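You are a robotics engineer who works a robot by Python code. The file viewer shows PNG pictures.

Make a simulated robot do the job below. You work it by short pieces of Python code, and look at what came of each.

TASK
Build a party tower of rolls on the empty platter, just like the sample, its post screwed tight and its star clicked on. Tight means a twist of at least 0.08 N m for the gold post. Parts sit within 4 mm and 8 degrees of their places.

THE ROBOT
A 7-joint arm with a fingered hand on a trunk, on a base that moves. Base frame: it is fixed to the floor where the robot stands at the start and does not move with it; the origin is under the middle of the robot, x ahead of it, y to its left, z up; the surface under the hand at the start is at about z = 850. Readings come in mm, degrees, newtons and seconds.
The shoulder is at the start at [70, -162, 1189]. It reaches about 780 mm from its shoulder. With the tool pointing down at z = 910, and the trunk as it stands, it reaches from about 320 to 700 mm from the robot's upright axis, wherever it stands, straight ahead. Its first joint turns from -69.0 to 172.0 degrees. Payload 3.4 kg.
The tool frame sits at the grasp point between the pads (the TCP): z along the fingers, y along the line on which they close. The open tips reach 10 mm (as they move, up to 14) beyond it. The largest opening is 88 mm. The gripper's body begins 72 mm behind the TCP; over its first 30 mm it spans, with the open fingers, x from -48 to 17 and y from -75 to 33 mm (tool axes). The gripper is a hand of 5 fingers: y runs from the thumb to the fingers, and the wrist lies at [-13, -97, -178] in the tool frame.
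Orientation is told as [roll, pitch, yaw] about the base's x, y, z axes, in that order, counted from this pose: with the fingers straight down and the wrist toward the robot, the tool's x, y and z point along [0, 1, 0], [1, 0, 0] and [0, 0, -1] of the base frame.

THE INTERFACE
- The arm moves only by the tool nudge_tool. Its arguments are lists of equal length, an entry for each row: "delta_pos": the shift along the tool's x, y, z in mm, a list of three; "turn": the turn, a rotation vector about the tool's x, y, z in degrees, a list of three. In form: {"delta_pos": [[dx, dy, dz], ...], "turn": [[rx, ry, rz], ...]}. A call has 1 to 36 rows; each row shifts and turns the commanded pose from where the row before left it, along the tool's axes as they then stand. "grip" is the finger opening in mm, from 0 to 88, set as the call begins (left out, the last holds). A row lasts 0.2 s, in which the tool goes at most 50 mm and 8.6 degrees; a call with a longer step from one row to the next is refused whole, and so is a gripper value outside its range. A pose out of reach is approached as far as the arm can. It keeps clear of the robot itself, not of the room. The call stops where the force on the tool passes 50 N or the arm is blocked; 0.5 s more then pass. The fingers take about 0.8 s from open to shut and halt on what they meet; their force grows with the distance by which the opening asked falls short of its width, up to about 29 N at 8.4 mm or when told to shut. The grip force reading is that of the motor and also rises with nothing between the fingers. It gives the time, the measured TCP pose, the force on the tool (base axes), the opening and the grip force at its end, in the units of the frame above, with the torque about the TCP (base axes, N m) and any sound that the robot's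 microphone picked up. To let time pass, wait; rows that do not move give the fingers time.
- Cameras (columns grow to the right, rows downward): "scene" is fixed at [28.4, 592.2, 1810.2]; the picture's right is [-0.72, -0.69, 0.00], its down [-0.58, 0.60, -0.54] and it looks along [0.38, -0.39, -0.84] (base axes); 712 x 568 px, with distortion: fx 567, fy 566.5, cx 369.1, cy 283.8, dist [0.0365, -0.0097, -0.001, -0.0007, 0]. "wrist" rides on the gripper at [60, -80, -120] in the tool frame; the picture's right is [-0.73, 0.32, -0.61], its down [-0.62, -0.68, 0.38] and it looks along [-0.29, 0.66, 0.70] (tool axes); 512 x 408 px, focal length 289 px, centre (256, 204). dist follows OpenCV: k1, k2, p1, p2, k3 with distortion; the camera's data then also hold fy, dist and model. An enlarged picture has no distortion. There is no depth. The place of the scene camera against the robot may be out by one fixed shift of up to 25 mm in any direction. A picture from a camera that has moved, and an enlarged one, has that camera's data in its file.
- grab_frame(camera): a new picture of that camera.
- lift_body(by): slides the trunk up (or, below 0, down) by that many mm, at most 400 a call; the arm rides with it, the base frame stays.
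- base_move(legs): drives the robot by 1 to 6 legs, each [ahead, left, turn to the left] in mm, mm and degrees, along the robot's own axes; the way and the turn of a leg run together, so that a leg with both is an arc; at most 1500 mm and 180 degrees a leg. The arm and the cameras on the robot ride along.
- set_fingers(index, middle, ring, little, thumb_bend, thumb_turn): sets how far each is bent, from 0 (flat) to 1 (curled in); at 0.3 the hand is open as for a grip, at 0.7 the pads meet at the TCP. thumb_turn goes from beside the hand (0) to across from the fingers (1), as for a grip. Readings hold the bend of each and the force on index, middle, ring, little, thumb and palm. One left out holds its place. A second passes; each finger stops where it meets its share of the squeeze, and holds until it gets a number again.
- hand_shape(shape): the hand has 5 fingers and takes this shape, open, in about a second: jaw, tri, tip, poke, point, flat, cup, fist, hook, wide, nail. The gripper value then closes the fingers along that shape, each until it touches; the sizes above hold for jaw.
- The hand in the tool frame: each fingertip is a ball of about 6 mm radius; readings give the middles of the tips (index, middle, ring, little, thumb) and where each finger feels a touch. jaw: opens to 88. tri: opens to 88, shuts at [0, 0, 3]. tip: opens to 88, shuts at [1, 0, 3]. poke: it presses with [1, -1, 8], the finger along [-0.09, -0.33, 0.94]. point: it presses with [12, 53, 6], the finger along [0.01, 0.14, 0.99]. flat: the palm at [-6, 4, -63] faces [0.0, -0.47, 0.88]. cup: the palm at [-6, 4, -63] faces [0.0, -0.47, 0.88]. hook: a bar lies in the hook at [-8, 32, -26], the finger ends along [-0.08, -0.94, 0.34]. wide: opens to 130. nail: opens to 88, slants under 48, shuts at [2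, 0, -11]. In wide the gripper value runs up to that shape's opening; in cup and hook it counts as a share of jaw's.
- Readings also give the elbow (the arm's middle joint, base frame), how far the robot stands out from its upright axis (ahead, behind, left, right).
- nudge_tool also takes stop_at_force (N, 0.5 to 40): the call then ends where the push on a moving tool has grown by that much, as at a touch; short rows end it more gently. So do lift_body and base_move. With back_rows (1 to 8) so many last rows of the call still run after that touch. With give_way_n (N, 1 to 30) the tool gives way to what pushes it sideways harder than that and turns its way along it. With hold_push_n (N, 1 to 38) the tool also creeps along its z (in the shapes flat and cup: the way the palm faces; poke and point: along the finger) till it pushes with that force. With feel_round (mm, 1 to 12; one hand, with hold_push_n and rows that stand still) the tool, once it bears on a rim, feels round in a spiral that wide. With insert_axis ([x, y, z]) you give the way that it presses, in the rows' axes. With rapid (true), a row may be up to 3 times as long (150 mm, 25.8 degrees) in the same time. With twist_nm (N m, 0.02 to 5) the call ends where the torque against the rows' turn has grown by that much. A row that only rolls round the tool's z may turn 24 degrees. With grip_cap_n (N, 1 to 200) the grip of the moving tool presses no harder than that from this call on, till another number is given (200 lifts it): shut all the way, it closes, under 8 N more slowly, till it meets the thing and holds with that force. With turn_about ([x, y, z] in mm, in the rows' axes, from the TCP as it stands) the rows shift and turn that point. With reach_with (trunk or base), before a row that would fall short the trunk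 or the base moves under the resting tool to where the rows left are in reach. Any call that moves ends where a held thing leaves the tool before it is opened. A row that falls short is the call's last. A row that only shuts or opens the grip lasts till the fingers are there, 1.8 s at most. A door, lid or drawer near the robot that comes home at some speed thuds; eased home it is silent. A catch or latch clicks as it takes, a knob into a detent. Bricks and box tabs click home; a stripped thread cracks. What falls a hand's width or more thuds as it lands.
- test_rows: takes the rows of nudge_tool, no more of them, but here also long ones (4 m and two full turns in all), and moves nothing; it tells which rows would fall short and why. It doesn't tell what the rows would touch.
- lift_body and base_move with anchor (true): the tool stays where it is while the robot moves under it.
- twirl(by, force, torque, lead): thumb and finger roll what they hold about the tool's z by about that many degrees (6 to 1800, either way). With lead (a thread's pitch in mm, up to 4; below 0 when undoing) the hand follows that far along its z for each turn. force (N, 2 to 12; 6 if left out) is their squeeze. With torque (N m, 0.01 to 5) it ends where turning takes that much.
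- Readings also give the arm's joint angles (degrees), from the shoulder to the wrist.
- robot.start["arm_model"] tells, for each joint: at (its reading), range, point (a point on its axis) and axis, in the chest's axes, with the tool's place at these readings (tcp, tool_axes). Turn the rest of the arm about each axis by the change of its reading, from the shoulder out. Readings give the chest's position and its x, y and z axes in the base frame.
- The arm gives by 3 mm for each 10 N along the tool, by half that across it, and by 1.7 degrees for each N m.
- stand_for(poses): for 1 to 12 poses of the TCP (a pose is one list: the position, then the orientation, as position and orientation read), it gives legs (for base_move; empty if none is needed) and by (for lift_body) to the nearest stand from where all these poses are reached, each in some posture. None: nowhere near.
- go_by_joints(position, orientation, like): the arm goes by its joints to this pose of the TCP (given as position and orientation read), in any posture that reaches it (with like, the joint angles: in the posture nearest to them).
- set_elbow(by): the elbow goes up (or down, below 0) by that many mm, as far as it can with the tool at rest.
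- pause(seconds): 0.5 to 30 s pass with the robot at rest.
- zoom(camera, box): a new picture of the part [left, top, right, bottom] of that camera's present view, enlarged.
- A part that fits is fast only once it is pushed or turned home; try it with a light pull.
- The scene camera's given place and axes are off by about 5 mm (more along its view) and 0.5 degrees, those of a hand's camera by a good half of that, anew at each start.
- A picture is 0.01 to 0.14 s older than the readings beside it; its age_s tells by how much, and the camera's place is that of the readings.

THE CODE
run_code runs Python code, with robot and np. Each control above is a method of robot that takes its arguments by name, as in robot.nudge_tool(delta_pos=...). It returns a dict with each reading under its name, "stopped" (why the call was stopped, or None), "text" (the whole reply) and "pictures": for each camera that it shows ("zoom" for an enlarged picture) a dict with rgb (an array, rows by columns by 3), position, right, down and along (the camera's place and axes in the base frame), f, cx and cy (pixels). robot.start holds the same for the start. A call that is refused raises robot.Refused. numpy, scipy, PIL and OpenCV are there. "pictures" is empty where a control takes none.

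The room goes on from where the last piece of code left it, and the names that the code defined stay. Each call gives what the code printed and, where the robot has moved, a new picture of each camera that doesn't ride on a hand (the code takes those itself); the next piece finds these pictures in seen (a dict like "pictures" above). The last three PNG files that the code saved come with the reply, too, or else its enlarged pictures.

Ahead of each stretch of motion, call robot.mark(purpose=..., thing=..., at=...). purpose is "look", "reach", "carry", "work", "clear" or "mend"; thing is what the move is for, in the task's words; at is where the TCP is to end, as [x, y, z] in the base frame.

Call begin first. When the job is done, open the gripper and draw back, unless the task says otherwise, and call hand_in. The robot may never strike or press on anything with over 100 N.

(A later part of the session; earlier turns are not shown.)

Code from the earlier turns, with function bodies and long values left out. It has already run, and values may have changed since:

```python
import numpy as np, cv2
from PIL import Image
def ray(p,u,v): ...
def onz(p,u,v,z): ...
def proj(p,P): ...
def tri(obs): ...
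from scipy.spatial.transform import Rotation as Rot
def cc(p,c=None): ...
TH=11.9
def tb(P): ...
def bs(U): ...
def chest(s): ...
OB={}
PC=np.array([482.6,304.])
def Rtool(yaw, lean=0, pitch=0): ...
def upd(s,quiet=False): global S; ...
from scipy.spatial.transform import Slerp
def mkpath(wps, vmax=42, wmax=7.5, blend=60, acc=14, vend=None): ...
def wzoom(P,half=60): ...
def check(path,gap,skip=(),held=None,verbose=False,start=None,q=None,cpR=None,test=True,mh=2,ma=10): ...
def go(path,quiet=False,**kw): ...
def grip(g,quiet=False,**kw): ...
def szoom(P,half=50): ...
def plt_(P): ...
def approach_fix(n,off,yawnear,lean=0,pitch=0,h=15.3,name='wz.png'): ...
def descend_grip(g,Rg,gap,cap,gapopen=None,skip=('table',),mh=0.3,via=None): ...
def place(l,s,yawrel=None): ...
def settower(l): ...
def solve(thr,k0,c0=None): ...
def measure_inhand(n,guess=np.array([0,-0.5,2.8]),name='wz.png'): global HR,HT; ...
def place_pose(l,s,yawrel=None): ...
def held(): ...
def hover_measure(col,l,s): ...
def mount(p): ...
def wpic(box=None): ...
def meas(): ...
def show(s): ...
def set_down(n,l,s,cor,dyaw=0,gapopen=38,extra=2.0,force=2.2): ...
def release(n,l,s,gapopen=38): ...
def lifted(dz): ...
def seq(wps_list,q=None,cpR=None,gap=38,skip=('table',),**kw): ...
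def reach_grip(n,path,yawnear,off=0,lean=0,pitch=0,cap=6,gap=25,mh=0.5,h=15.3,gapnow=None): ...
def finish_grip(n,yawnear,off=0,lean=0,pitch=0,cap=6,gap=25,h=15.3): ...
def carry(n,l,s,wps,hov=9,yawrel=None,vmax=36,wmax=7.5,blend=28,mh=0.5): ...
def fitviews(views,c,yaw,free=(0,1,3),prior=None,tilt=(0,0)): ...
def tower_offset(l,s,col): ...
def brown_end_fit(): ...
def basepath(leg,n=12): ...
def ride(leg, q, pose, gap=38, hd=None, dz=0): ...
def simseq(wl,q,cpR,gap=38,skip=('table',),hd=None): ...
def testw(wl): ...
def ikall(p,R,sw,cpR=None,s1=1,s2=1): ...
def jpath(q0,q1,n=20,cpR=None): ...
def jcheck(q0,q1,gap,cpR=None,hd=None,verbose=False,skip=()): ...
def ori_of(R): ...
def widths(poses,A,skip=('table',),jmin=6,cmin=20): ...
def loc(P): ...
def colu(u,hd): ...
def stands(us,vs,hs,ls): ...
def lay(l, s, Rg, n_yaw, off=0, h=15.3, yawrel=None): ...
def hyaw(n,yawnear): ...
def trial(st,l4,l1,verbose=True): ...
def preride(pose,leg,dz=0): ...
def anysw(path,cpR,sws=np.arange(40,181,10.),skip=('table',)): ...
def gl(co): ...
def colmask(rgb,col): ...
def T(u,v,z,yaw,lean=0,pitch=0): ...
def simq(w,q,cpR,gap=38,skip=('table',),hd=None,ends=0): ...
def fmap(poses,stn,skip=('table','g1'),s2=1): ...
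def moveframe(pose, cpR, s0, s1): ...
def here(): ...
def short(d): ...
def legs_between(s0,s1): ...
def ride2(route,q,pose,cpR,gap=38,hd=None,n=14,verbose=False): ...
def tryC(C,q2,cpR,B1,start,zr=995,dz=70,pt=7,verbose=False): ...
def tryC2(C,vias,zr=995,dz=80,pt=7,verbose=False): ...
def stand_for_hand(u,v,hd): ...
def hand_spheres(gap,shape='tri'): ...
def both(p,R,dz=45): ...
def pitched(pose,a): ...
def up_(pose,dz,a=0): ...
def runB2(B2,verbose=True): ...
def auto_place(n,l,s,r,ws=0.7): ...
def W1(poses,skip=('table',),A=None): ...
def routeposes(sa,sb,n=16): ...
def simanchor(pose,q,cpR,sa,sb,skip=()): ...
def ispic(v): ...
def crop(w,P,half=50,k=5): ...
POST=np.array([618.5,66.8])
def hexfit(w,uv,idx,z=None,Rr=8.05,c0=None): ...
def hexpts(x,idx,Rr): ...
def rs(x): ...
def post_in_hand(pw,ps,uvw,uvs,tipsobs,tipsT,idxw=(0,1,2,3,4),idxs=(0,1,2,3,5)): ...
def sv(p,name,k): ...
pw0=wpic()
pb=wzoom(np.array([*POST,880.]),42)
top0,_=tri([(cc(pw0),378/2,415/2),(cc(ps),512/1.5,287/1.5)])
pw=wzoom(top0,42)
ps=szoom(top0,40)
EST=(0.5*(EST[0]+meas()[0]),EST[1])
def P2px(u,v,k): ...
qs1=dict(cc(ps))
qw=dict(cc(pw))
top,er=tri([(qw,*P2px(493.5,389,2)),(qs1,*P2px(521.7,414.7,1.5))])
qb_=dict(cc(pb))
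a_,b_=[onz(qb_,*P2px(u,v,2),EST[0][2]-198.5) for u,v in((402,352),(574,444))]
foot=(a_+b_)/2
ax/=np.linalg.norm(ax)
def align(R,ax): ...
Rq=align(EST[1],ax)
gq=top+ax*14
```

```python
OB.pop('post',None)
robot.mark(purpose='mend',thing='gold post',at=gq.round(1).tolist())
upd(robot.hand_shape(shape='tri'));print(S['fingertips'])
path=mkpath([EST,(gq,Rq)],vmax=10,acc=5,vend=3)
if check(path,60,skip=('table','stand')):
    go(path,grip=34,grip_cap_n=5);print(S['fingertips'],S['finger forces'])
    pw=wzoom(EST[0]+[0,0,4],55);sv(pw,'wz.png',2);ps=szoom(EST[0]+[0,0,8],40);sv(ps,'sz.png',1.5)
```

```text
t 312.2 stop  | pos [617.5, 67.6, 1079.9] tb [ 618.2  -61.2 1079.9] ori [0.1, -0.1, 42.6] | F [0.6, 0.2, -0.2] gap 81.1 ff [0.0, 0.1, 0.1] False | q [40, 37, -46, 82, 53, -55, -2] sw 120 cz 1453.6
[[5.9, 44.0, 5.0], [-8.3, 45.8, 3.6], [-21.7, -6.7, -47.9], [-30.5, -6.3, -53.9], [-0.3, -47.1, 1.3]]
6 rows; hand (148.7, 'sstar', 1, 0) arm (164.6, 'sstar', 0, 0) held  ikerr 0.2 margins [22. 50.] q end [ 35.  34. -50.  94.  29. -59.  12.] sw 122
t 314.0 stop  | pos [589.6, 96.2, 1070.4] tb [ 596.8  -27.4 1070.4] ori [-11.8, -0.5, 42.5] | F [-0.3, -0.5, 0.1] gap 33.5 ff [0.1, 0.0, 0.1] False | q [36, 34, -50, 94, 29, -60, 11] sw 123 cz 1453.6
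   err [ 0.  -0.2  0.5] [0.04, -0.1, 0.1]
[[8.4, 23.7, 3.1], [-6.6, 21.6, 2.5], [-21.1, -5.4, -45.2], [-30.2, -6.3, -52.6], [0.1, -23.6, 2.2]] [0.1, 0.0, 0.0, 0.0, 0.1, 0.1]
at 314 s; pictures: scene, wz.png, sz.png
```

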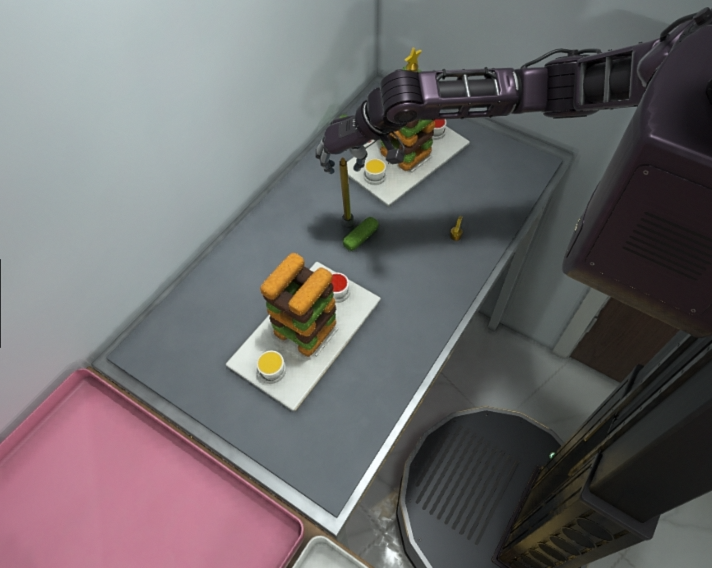

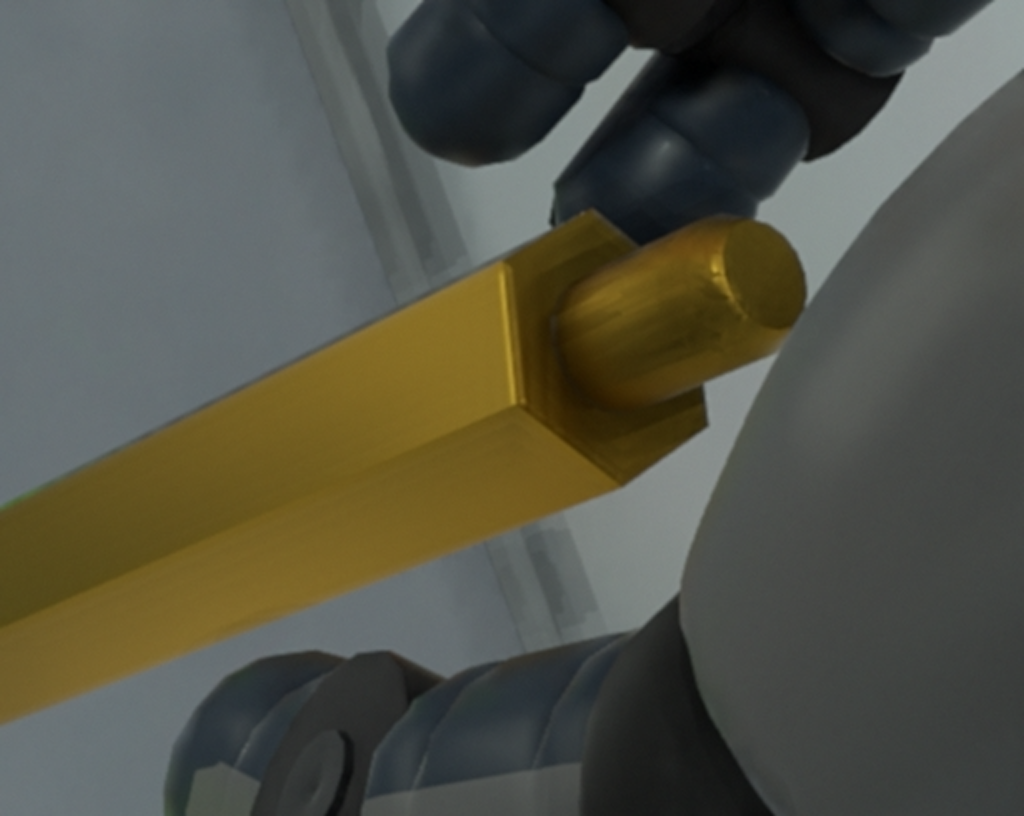

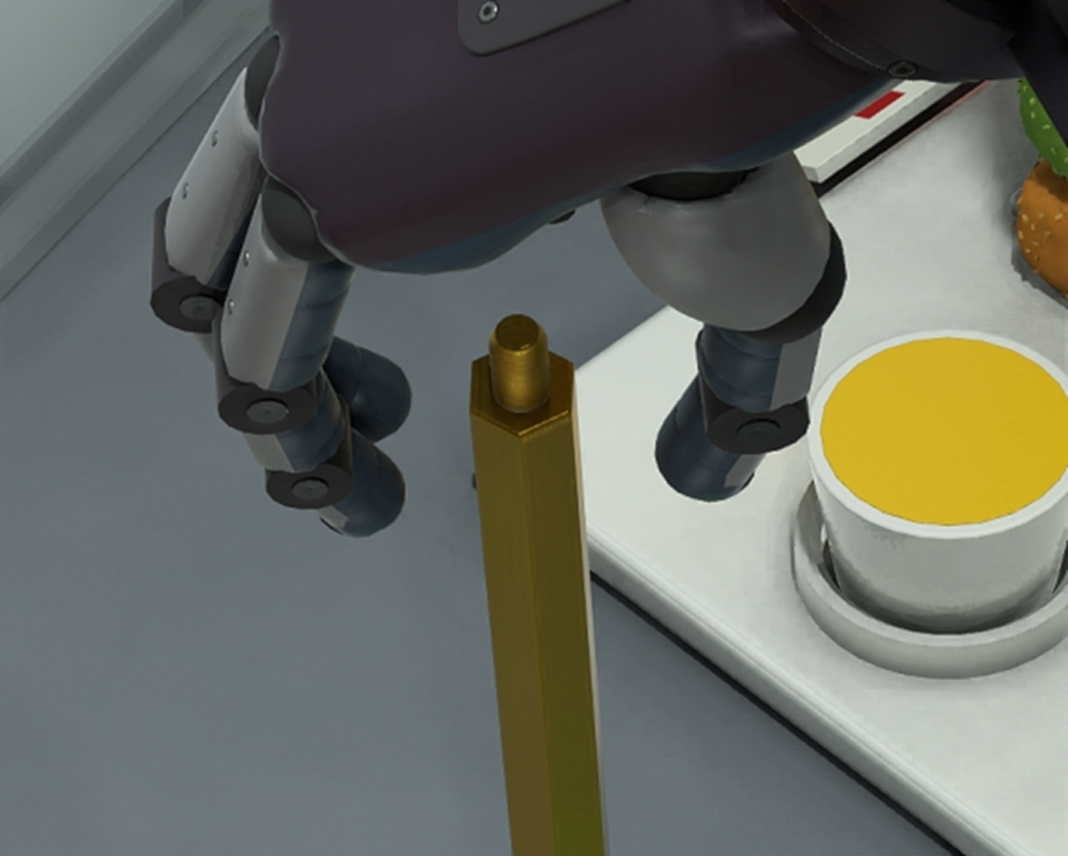

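```python
tipsT=np.array([[7.6,23.2,3.0],[-6.9,22.2,2.8],[0.1,-23.6,2.2]]);tips=EST[0]+tipsT@EST[1].T
print('wrist predicted tips',((proj(cc(pw),tips)+.5)*2-.5).round())
qs1=dict(cc(ps));obs=(np.array([(360.5,491.5),(367,398),(700,456)])+.5)/1.5-.5
dd=(obs-proj(qs1,tips));print(dd.round(1));dpx=dd.mean(0);dep=(tips.mean(0)-qs1['position'])@qs1['along'];sh=(dpx[0]*qs1['right']+dpx[1]*qs1['down'])*dep/qs1['f'];print(sh);qs1['position']=qs1['position']-sh
top,er=tri([(cc(pw),*P2px(605.7,345.8,2)),(qs1,*P2px(522,387.7,1.5))]);print(top,er,'tool',(top-EST[0])@EST[1])
pb=wzoom(foot,42);sv(pb,'wz.png',2)
```

```text
wrist predicted tips [[471.  76.]
 [630. 221.]
 [288. 787.]]
[[ -4.  -19.5]
 [ -8.5 -21.1]
 [ -5.8 -16.3]]
[ 3.2 -1.5  2.1]
[ 586.6   99.2 1082.8] [0.16, 0.16] tool [  0.9   0.1 -14. ]
at 314 s; pictures: wz.png
```

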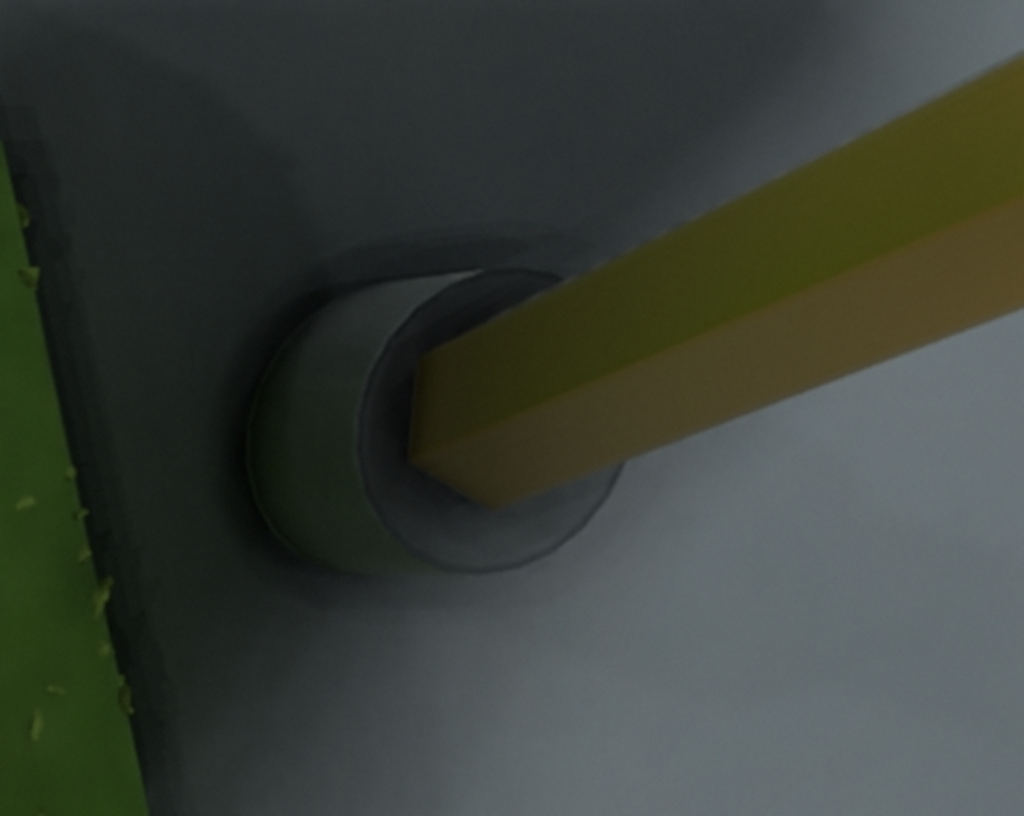

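```python
grip(8,grip_cap_n=5);print(S['fingertips'],S['gripper_force'],S['torque'])
pw=wzoom(EST[0]+[0,0,4],55);sv(pw,'wz.png',2);ps=szoom(EST[0]+[0,0,8],40);sv(ps,'sz.png',1.5)
```

```text
t 315.4 stop  | pos [589.9, 95.9, 1070.6] tb [ 597.   -27.8 1070.6] ori [-11.7, -0.5, 42.5] | F [-0.5, 0.2, -0.1] gap 10.6 ff [2.3, 0.8, 3.2] False | q [36, 34, -50, 94, 29, -60, 11] sw 123 cz 1453.6
    mean force [0.06, -0.39, 0.13]
    touch [[4.8, 7.5, 3.0], [-5.2, 5.6, 2.5], None, None, [1.4, -7.4, 2.4]]
[[6.9, 10.7, 4.3], [-6.7, 10.1, 3.6], [-19.9, -6.1, -50.7], [-30.3, -6.9, -55.4], [0.2, -10.6, 2.6]] 5.1 [0.01, 0.01, 0.02]
at 315 s; pictures: scene, wz.png, sz.png
```

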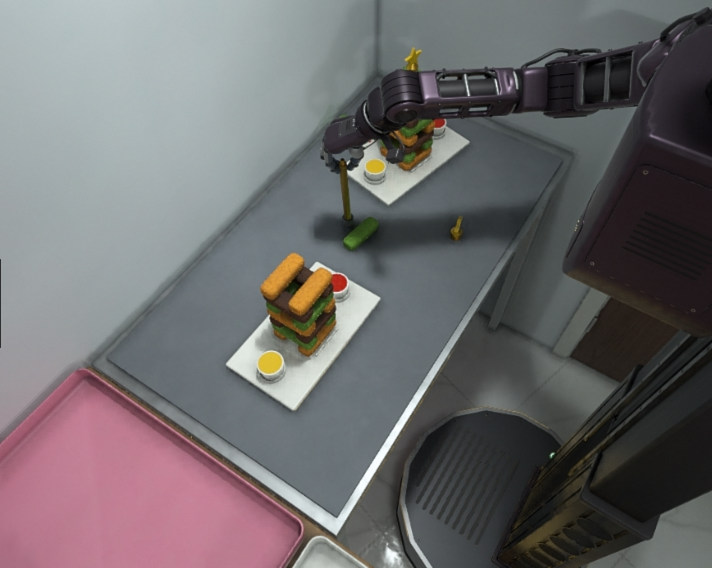

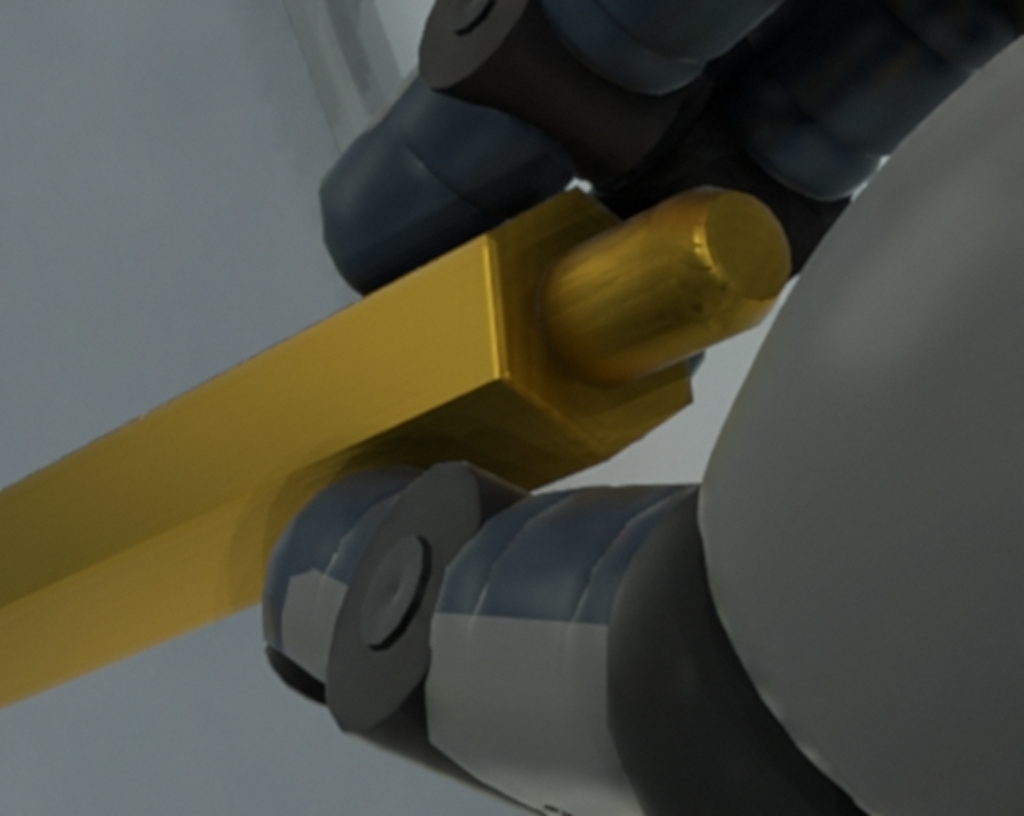

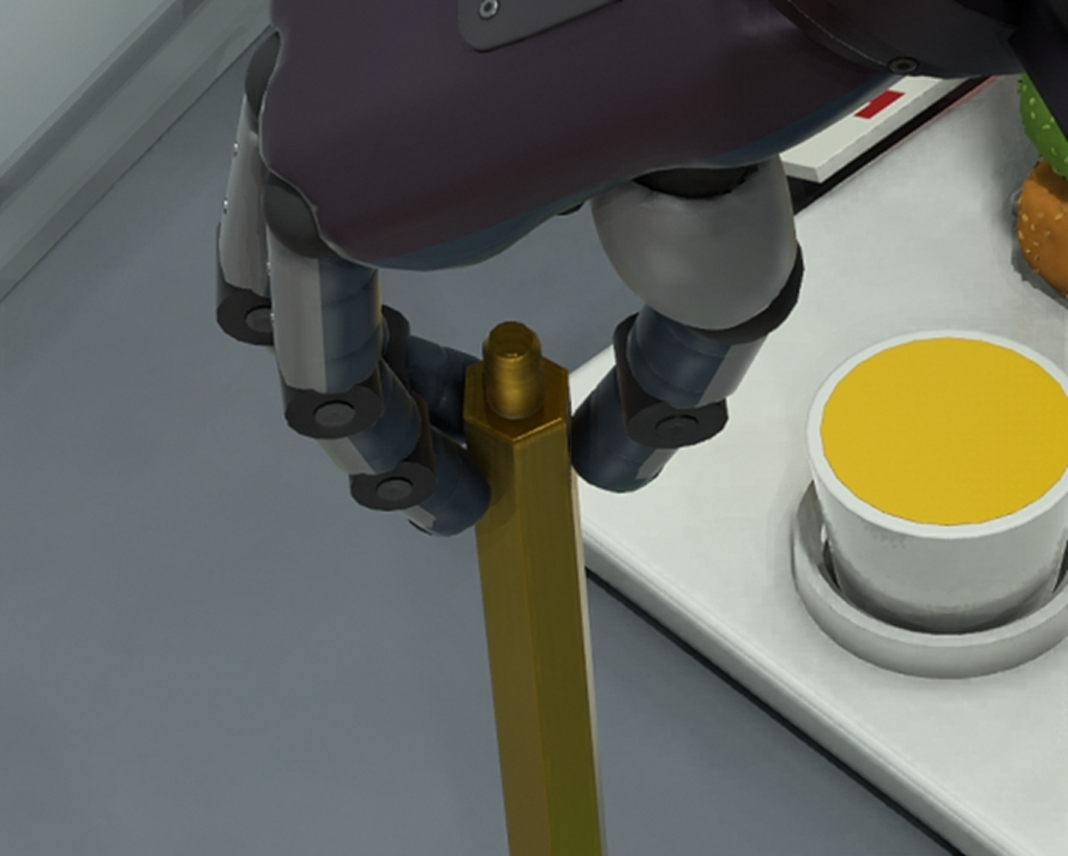

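```python
Rv=Rtool(TH+30.6);ftT=(foot-EST[0])@EST[1];print(ftT)
ftv=np.array([616.7,66.8,879.6]);pv=ftv-Rv@np.array([1.2,0.5,ftT[2]])
def arcpath(R0_,R1_,pt0,pt1,loc0,loc1,n):
    sl=Slerp([0,1],Rot.from_matrix([R0_,R1_]));o=[]
    for f in np.linspace(0,1,n+1)[1:]:
        f=f*f*(3-2*f);R=sl(f).as_matrix();o.append((pt0+(pt1-pt0)*f-R@(loc0+(loc1-loc0)*f),R))
    return o
path=arcpath(EST[1],Rv,foot,ftv+[0,0,0.8],ftT,np.array([1.2,0.5,ftT[2]]),8)
path+=[(pv+[0,0,z_],Rv) for z_ in (2.5,4.5,5.5,5.5,5.5,5.5)]
if check(path,12,skip=('table','stand')):
    go(path);print(S['fingertips'],S['gripper_force'],S['torque'])
    pw=wzoom(EST[0]+[0,0,4],55);sv(pw,'w.png',2);pb=wzoom(ftv,42);sv(pb,'wz.png',2);ps=szoom(ftv+[0,0,5],40);sv(ps,'sz.png',1.5)
```

```text
[  0.2  -0.2 192.9]
14 rows; hand (140.3, 'sstar', 1, 7) arm (157.2, 'sstar', 0, 7) held  ikerr 0.3 margins [22. 50.] q end [ 40.  37. -47.  82.  53. -54.  -2.] sw 120
t 318.7 stop  | pos [618.8, 65.0, 1076.9] tb [ 618.9  -64.  1076.9] ori [0.0, -0.1, 42.7] | F [0.6, -0.3, -1.0] gap 8.1 ff [2.3, 0.6, 2.7] False | q [40, 37, -46, 82, 53, -54, -3] sw 120 cz 1453.6
    mean force [0.04, 0.01, -1.03]
    touch [[6.2, 6.4, 4.4], [-5.6, 3.9, 2.9], None, None, [1.9, -6.6, 3.1]]
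   err [ 1.  -0.6 -0.7] [0.07, -0.0, 0.19]
[[6.9, 10.4, 4.0], [-7.5, 8.6, 2.6], [-20.6, -4.5, -51.9], [-30.1, -5.8, -55.7], [-0.4, -12.3, 2.5]] 4.5 [0.01, -0.01, 0.02]
at 319 s; pictures: scene, w.png, wz.png, sz.png
```

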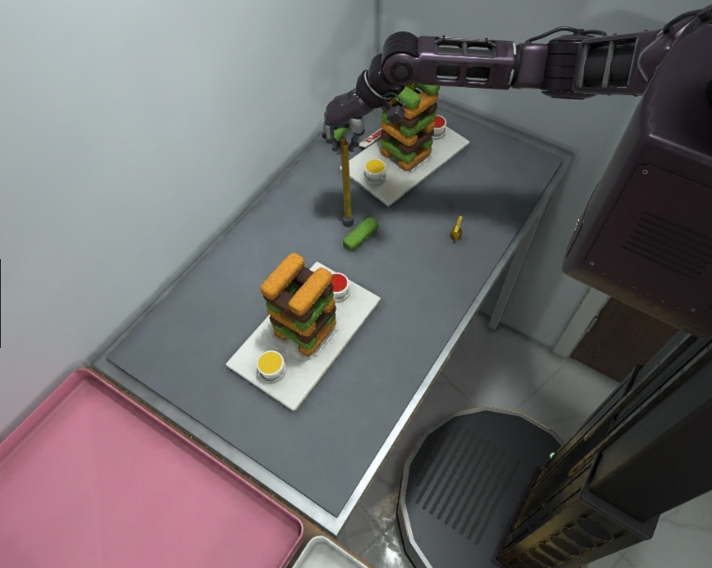

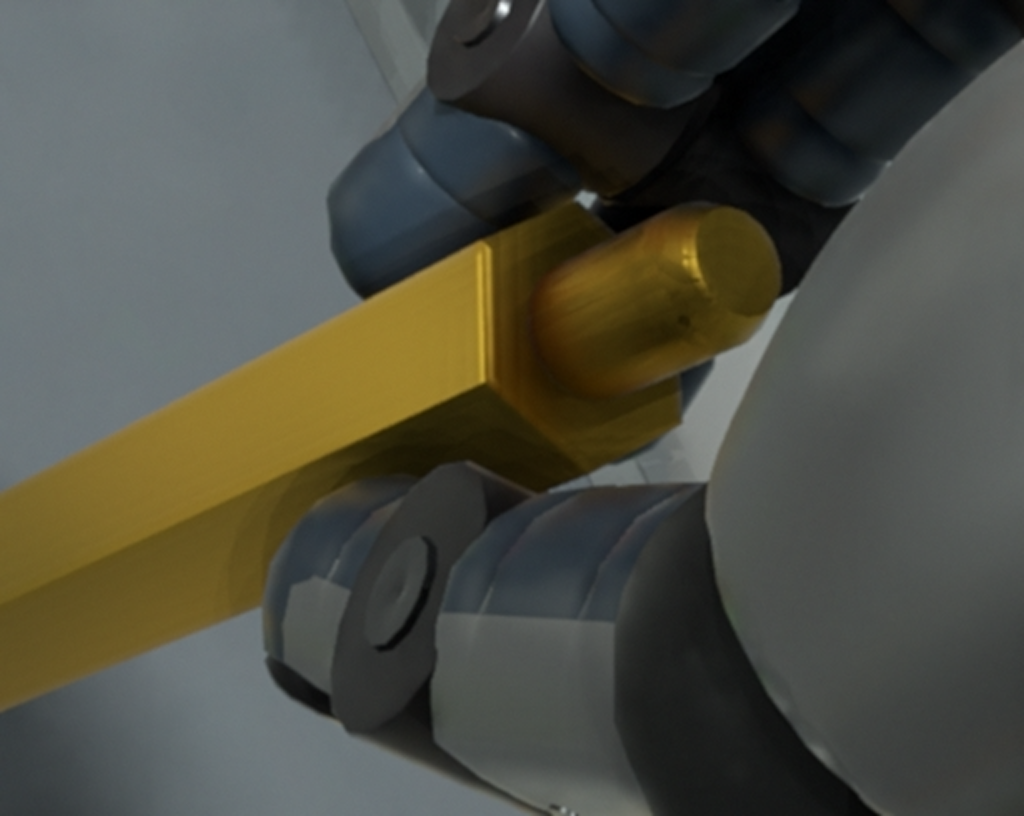

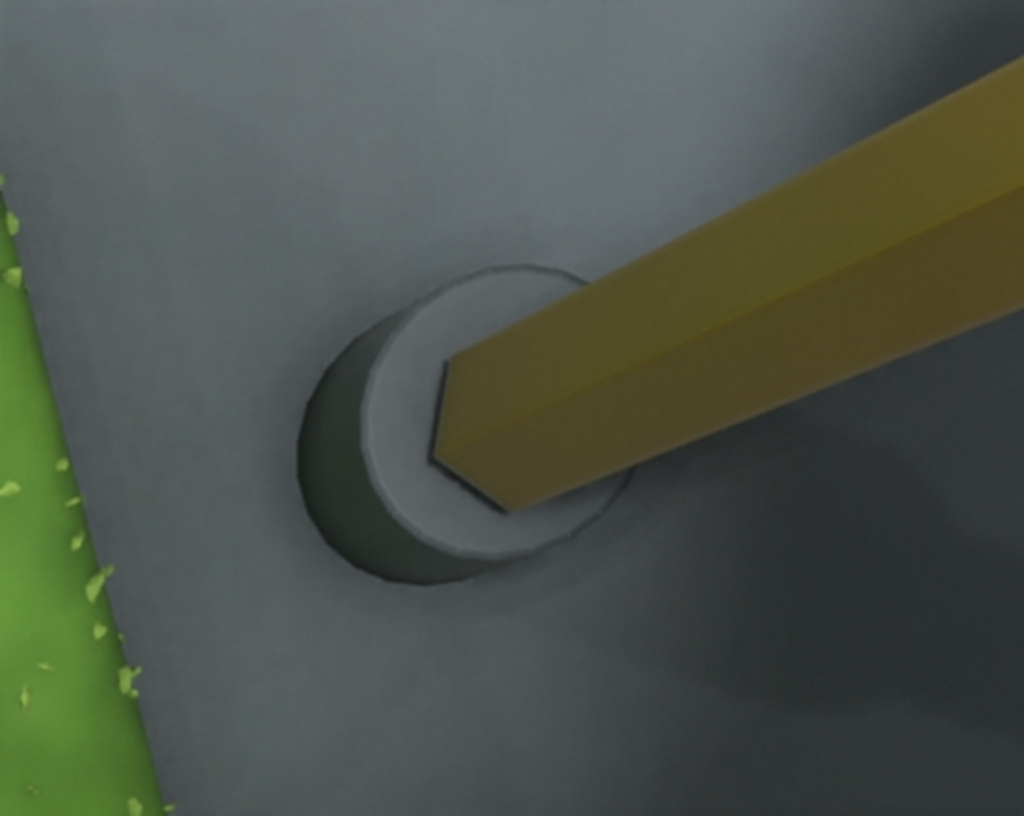

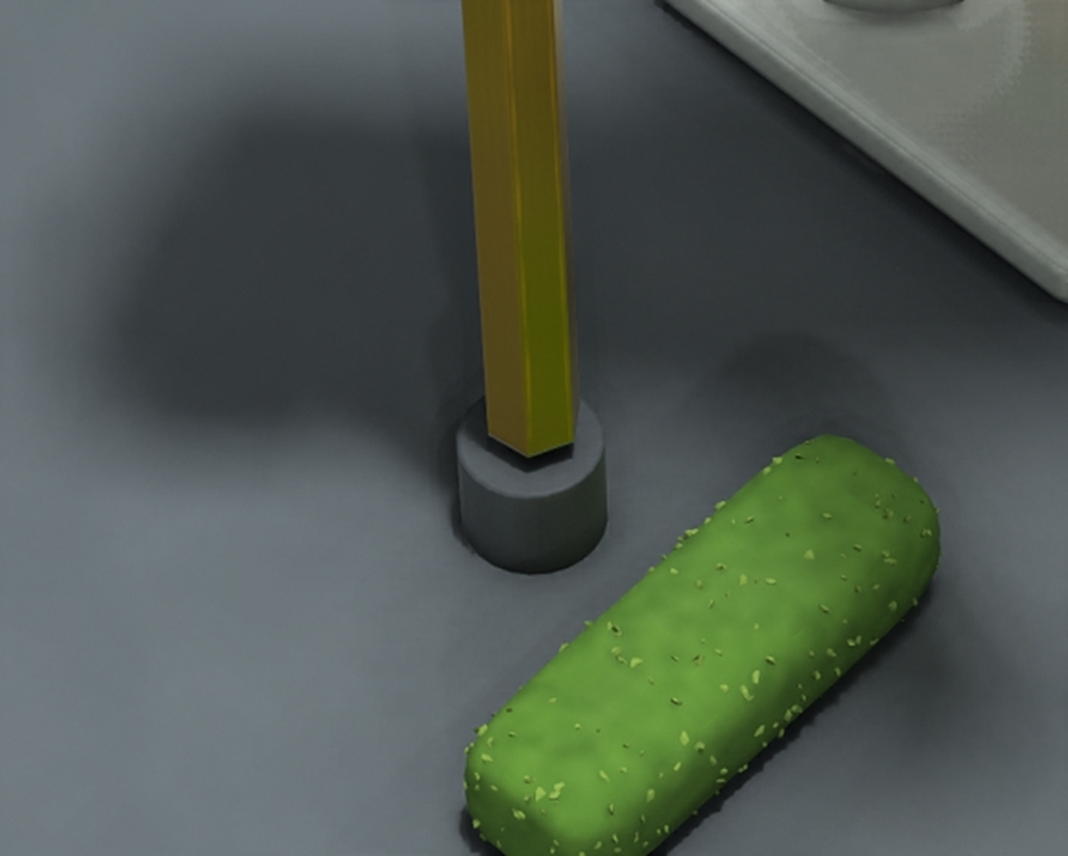

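```python
im0=pw['rgb'].copy()
s=upd(robot.nudge_tool(delta_pos=[[0,0,0]]*5,turn=[[0,0,0]]*5,grip=4.5,grip_cap_n=6));print(S['fingertips'],S['gripper_force'],S['torque'])
pw=wzoom(EST[0]+[0,0,4],55);sv(pw,'w.png',2);pb=wzoom(ftv,42);sv(pb,'wz.png',2);ps=szoom(EST[0]+[0,0,8],40);sv(ps,'sz.png',1.5)
```

```text
t 319.9 stop  | pos [618.7, 65.1, 1076.9] tb [ 618.8  -63.9 1076.9] ori [0.0, -0.1, 42.7] | F [0.0, 0.0, -1.2] gap 6.6 ff [3.9, 1.4, 4.7] False | q [40, 37, -46, 82, 53, -54, -3] sw 120 cz 1453.6
    mean force [0.22, 0.06, -1.05]
    touch [[5.9, 6.4, 3.7], [-5.5, 4.7, 2.3], None, None, [2.0, -6.6, 2.8]]
[[7.7, 9.3, 4.2], [-7.4, 8.6, 3.8], [-20.9, -2.3, -54.6], [-31.2, -4.0, -59.3], [0.1, -11.4, 3.4]] 5.8 [0.01, -0.01, -0.03]
at 320 s; pictures: scene, w.png, wz.png, sz.png
```

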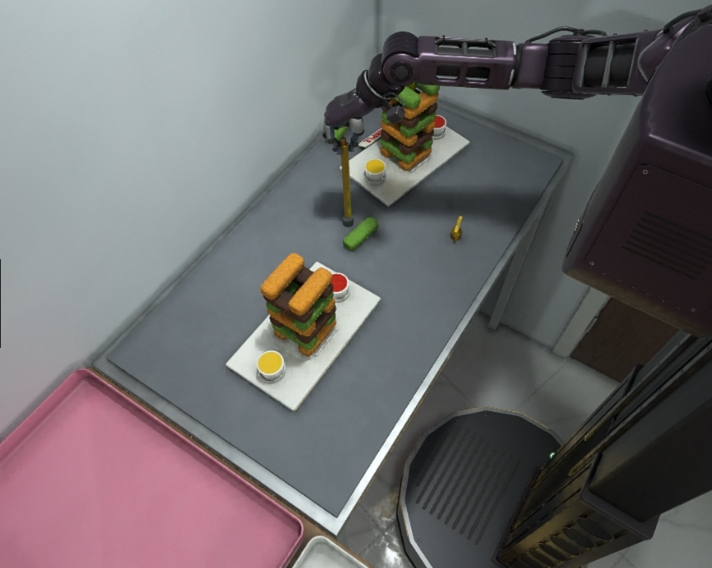

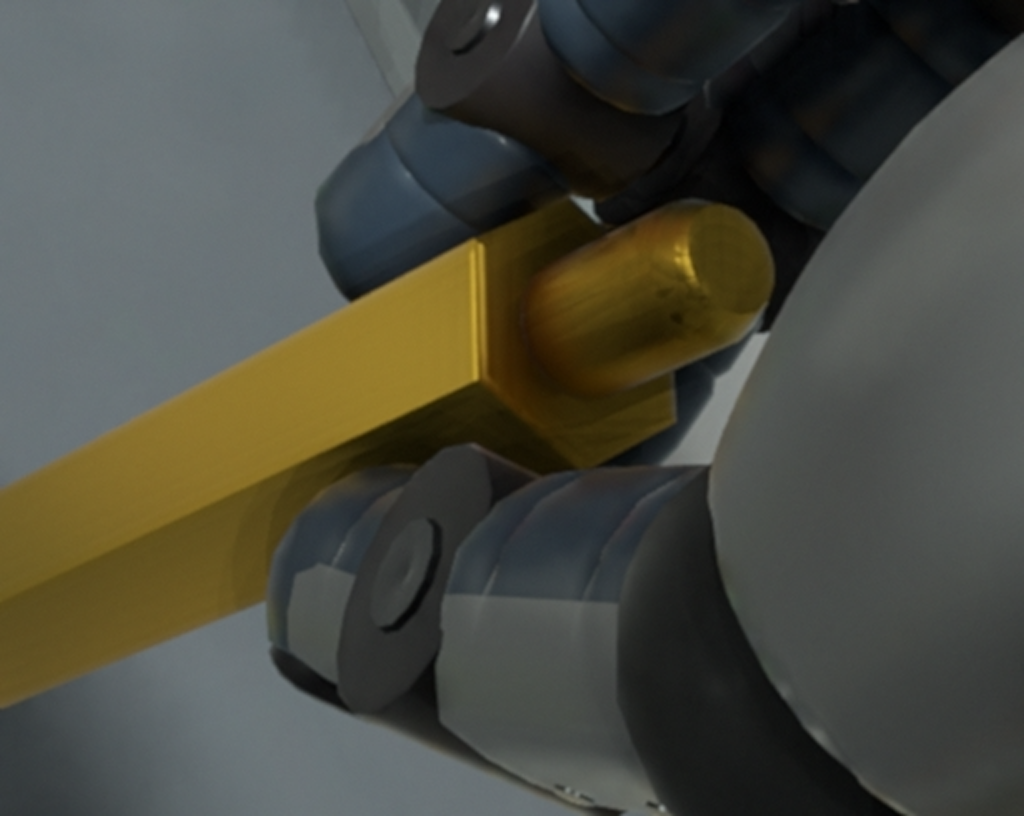

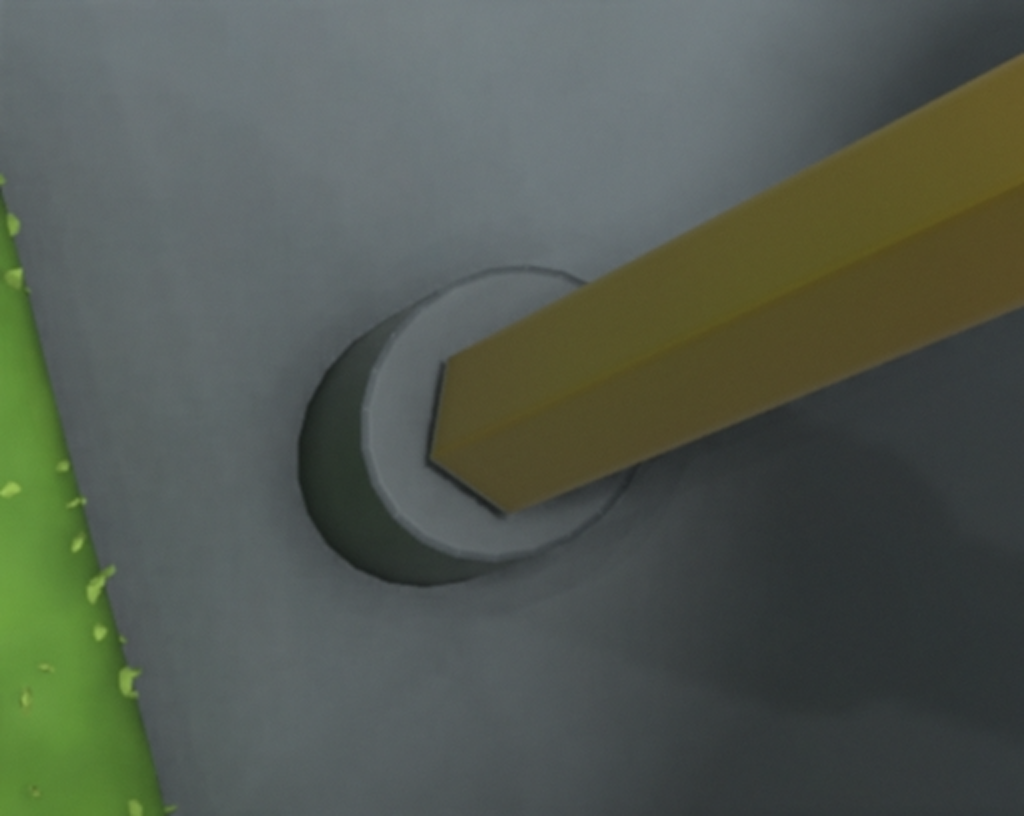

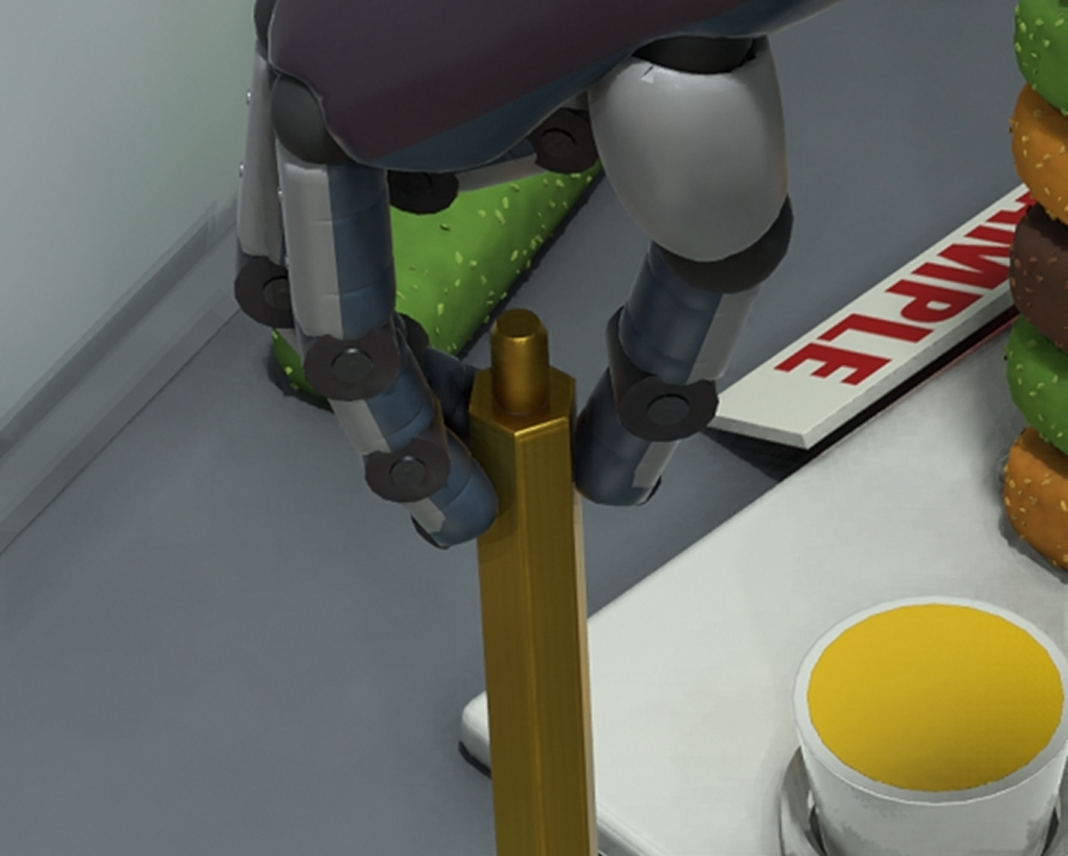

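```python
robot.mark(purpose='carry',thing='gold post',at=[*PC.round(1).tolist(),1090.0])
go(mkpath([EST,lifted(42)],vmax=8,acc=3,vend=3));print(S['fingertips'],S['torque'])
pw=wzoom(EST[0]+[0,0,4],55);sv(pw,'w.png',2)
tipg=EST[0]+[0,0,-203]
pb=wzoom(tipg,42);sv(pb,'wz.png',2);ps=szoom(tipg,35);sv(ps,'sz.png',1.5)
```

```text
t 321.9 stop  | pos [617.0, 64.7, 1119.8] tb [ 617.1  -63.9 1119.8] ori [0.0, -0.1, 42.7] | F [0.3, 0.9, -1.6] gap 6.6 ff [3.9, 1.5, 4.7] False | q [43, 39, -45, 88, 54, -60, 0] sw 121 cz 1453.6
    touch [[5.6, 5.3, 4.3], [-5.0, 4.4, 3.1], None, None, [1.4, -7.2, 2.4]]
   err [-0.1 -0.8 -0.1] [0.08, -0.08, 0.12]
[[7.7, 9.3, 4.2], [-7.4, 8.6, 3.8], [-20.9, -2.3, -54.6], [-31.2, -4.0, -59.3], [0.1, -11.4, 3.4]] [0.03, 0.01, -0.02]
at 322 s; pictures: scene, w.png, wz.png, sz.png
```

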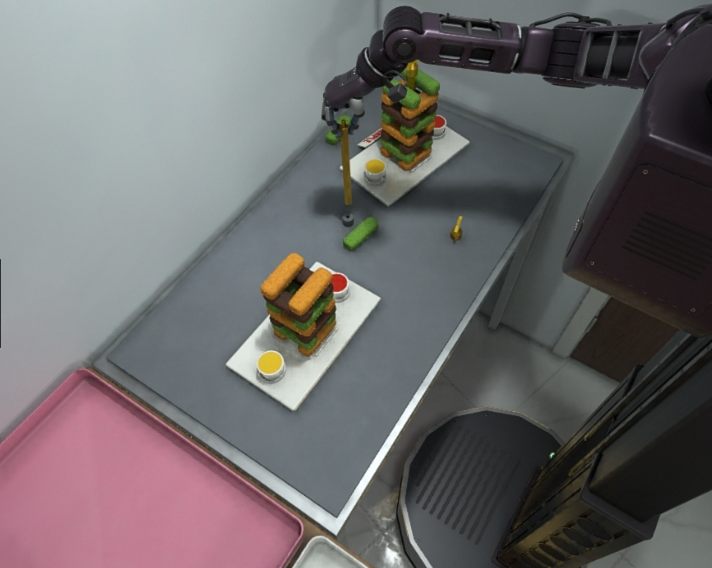

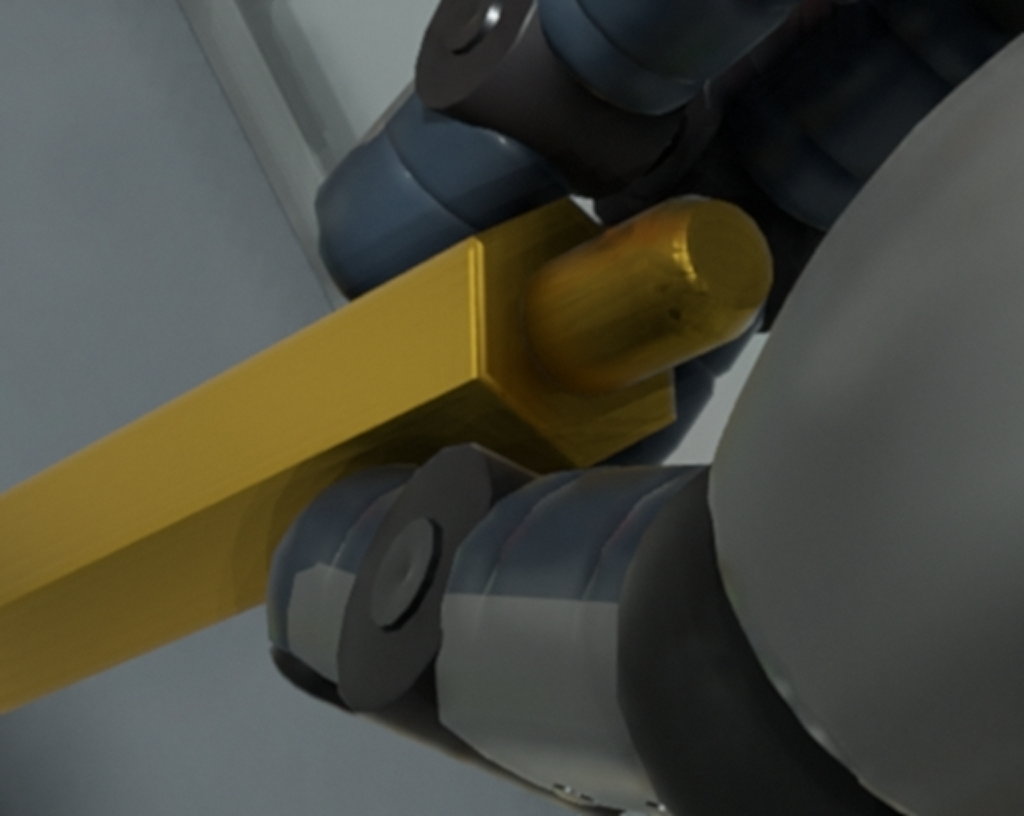

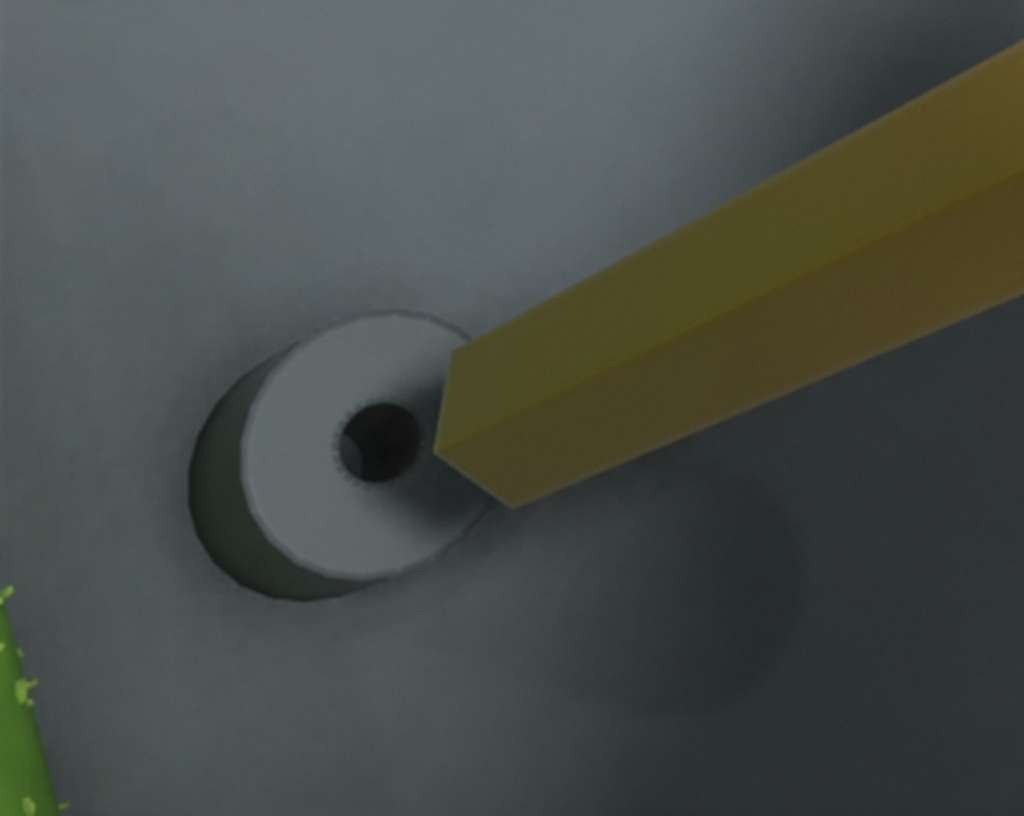

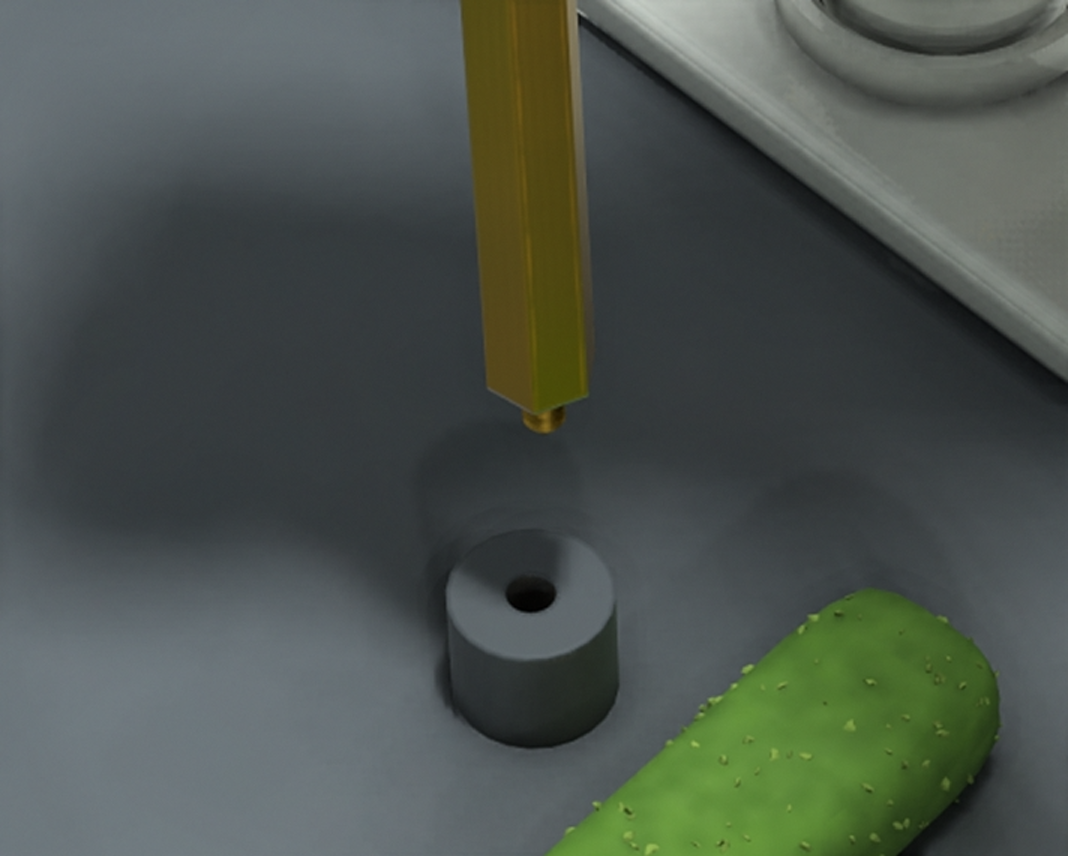

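```python
def post_tool(pb,corners,ptop,topc,zb=193.2,zt=-12.3):
    # hex bottom and hex top centres in the tool frame from the wrist pictures, at known depths
    def at(p,uv,z):
        o,d=ray(cc(p),*P2px(*uv,2));o=(o-p['toolP'])@p['toolR'];d=d@p['toolR'];return o+d*(z-o[2])/d[2]
    P=[at(pb,c_,zb) for c_ in corners];return P[0]+P[2]-P[1],np.mean([at(ptop,c_,zt) for c_ in topc],0),np.linalg.norm(P[0]-P[2])
hb,ht,wd=post_tool(pb,[(453,351),(435,454),(514,509)],pw,[(470,237),(676,417),(570,196),(585,466)]);print(hb,ht,wd)
qs1=dict(cc(ps));qs1['position']=qs1['position']-np.array([2.5,-0.9,1.8])
X,er=tri([(cc(pb),*P2px(532,406,2)),(qs1,*P2px(537,372,1.5))]);print('two views',(X-EST[0])@EST[1],er)
axT=(hb-ht)/np.linalg.norm(hb-ht);TIP=hb+axT*10.5;print('tip',TIP,'tilt in hand',np.degrees(axT[:2]),'world',np.degrees((EST[1]@axT)[:2]))
def postpose(tip,yaw):
    R=Rtool(TH+yaw);a_=R@axT;v=np.cross(a_,[0,0,-1.]);R=Rot.from_rotvec(v).as_matrix()@R;return (np.array(tip)-R@TIP,R)
qn=np.array(S['joint angles']);cpn=chest(S)
for yh in (55,70,80,90):
    H1=postpose([*PC,1060],yh);H2=postpose([*PC,883],yh)
    wp=[postpose([*POST,965],35),postpose(bs([590,70,1066]),(35+yh)/2+8),postpose([*PC,1068],yh),H1]
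    q1,d1=simq([EST]+wp,qn,cpn,gap=10);q2,d2=simq([H1,H2],q1,cpn,gap=10);q3,d3=simq([H2,postpose([*PC,883],yh-50),postpose([*PC,883],-15)],q2,cpn,gap=10)
    print(yh,short(d1),short(d2),short(d3),sep='\n   ');testw(wp+[H2,postpose([*PC,883],yh-50),postpose([*PC,883],-15)])
```

```text
[  0.3  -1.6 193.2] [  2.5   0.8 -12.3] 13.863855559593404
two views [ -0.3  -1.2 196.1] [0.36, 0.36]
tip [  0.2  -1.7 203.7] tilt in hand [-0.6 -0.7] world [-0.  -0.9]
55
   (12, 0.2, [0.0, 37.0], (181.6, 'sstar'), 199, [64, 14, -59, 101, 56, -80, 18], 124)
   (7, 0.2, [2.0, 37.0], (189.3, 'T6-1'), 173, [48, 14, -68, 88, 44, -59, 9], 124)
   (12, 0.3, [1.0, 21.0], (179.4, 'T6-1'), 151, [78, -2, -115, 86, 42, -80, 120], 78)
every row is in reach
70
   (12, 0.2, [0.0, 35.0], (181.6, 'sstar'), 196, [63, 12, -55, 95, 65, -80, -2], 128)
   (7, 0.2, [2.0, 35.0], (188.9, 'T6-1'), 169, [47, 12, -63, 82, 56, -60, -16], 128)
   (14, 0.3, [1.0, 20.0], (177.4, 'T6-1'), 143, [79, -3, -116, 86, 43, -80, 120], 77)
every row is in reach
80
   (12, 0.2, [0.0, 35.0], (181.6, 'sstar'), 197, [65, 12, -55, 90, 73, -80, -15], 127)
   (7, 0.1, [2.0, 34.0], (189.6, 'T6-1'), 168, [49, 11, -62, 77, 65, -62, -31], 128)
   (15, 0.3, [0.0, 21.0], (177.4, 'T6-1'), 143, [78, -2, -115, 86, 42, -81, 119], 79)
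every row is in reach
90
   (13, 0.2, [0.0, 34.0], (181.3, 'sstar'), 199, [67, 11, -57, 85, 81, -80, -27], 125)
   (7, 0.1, [1.0, 32.0], (190.2, 'T6-1'), 168, [51, 9, -63, 71, 74, -64, -44], 126)
   (17, 0.3, [1.0, 20.0], (177.5, 'T6-1'), 144, [78, -3, -116, 86, 43, -80, 120], 77)
every row is in reach
at 322 s; pictures: scene
```

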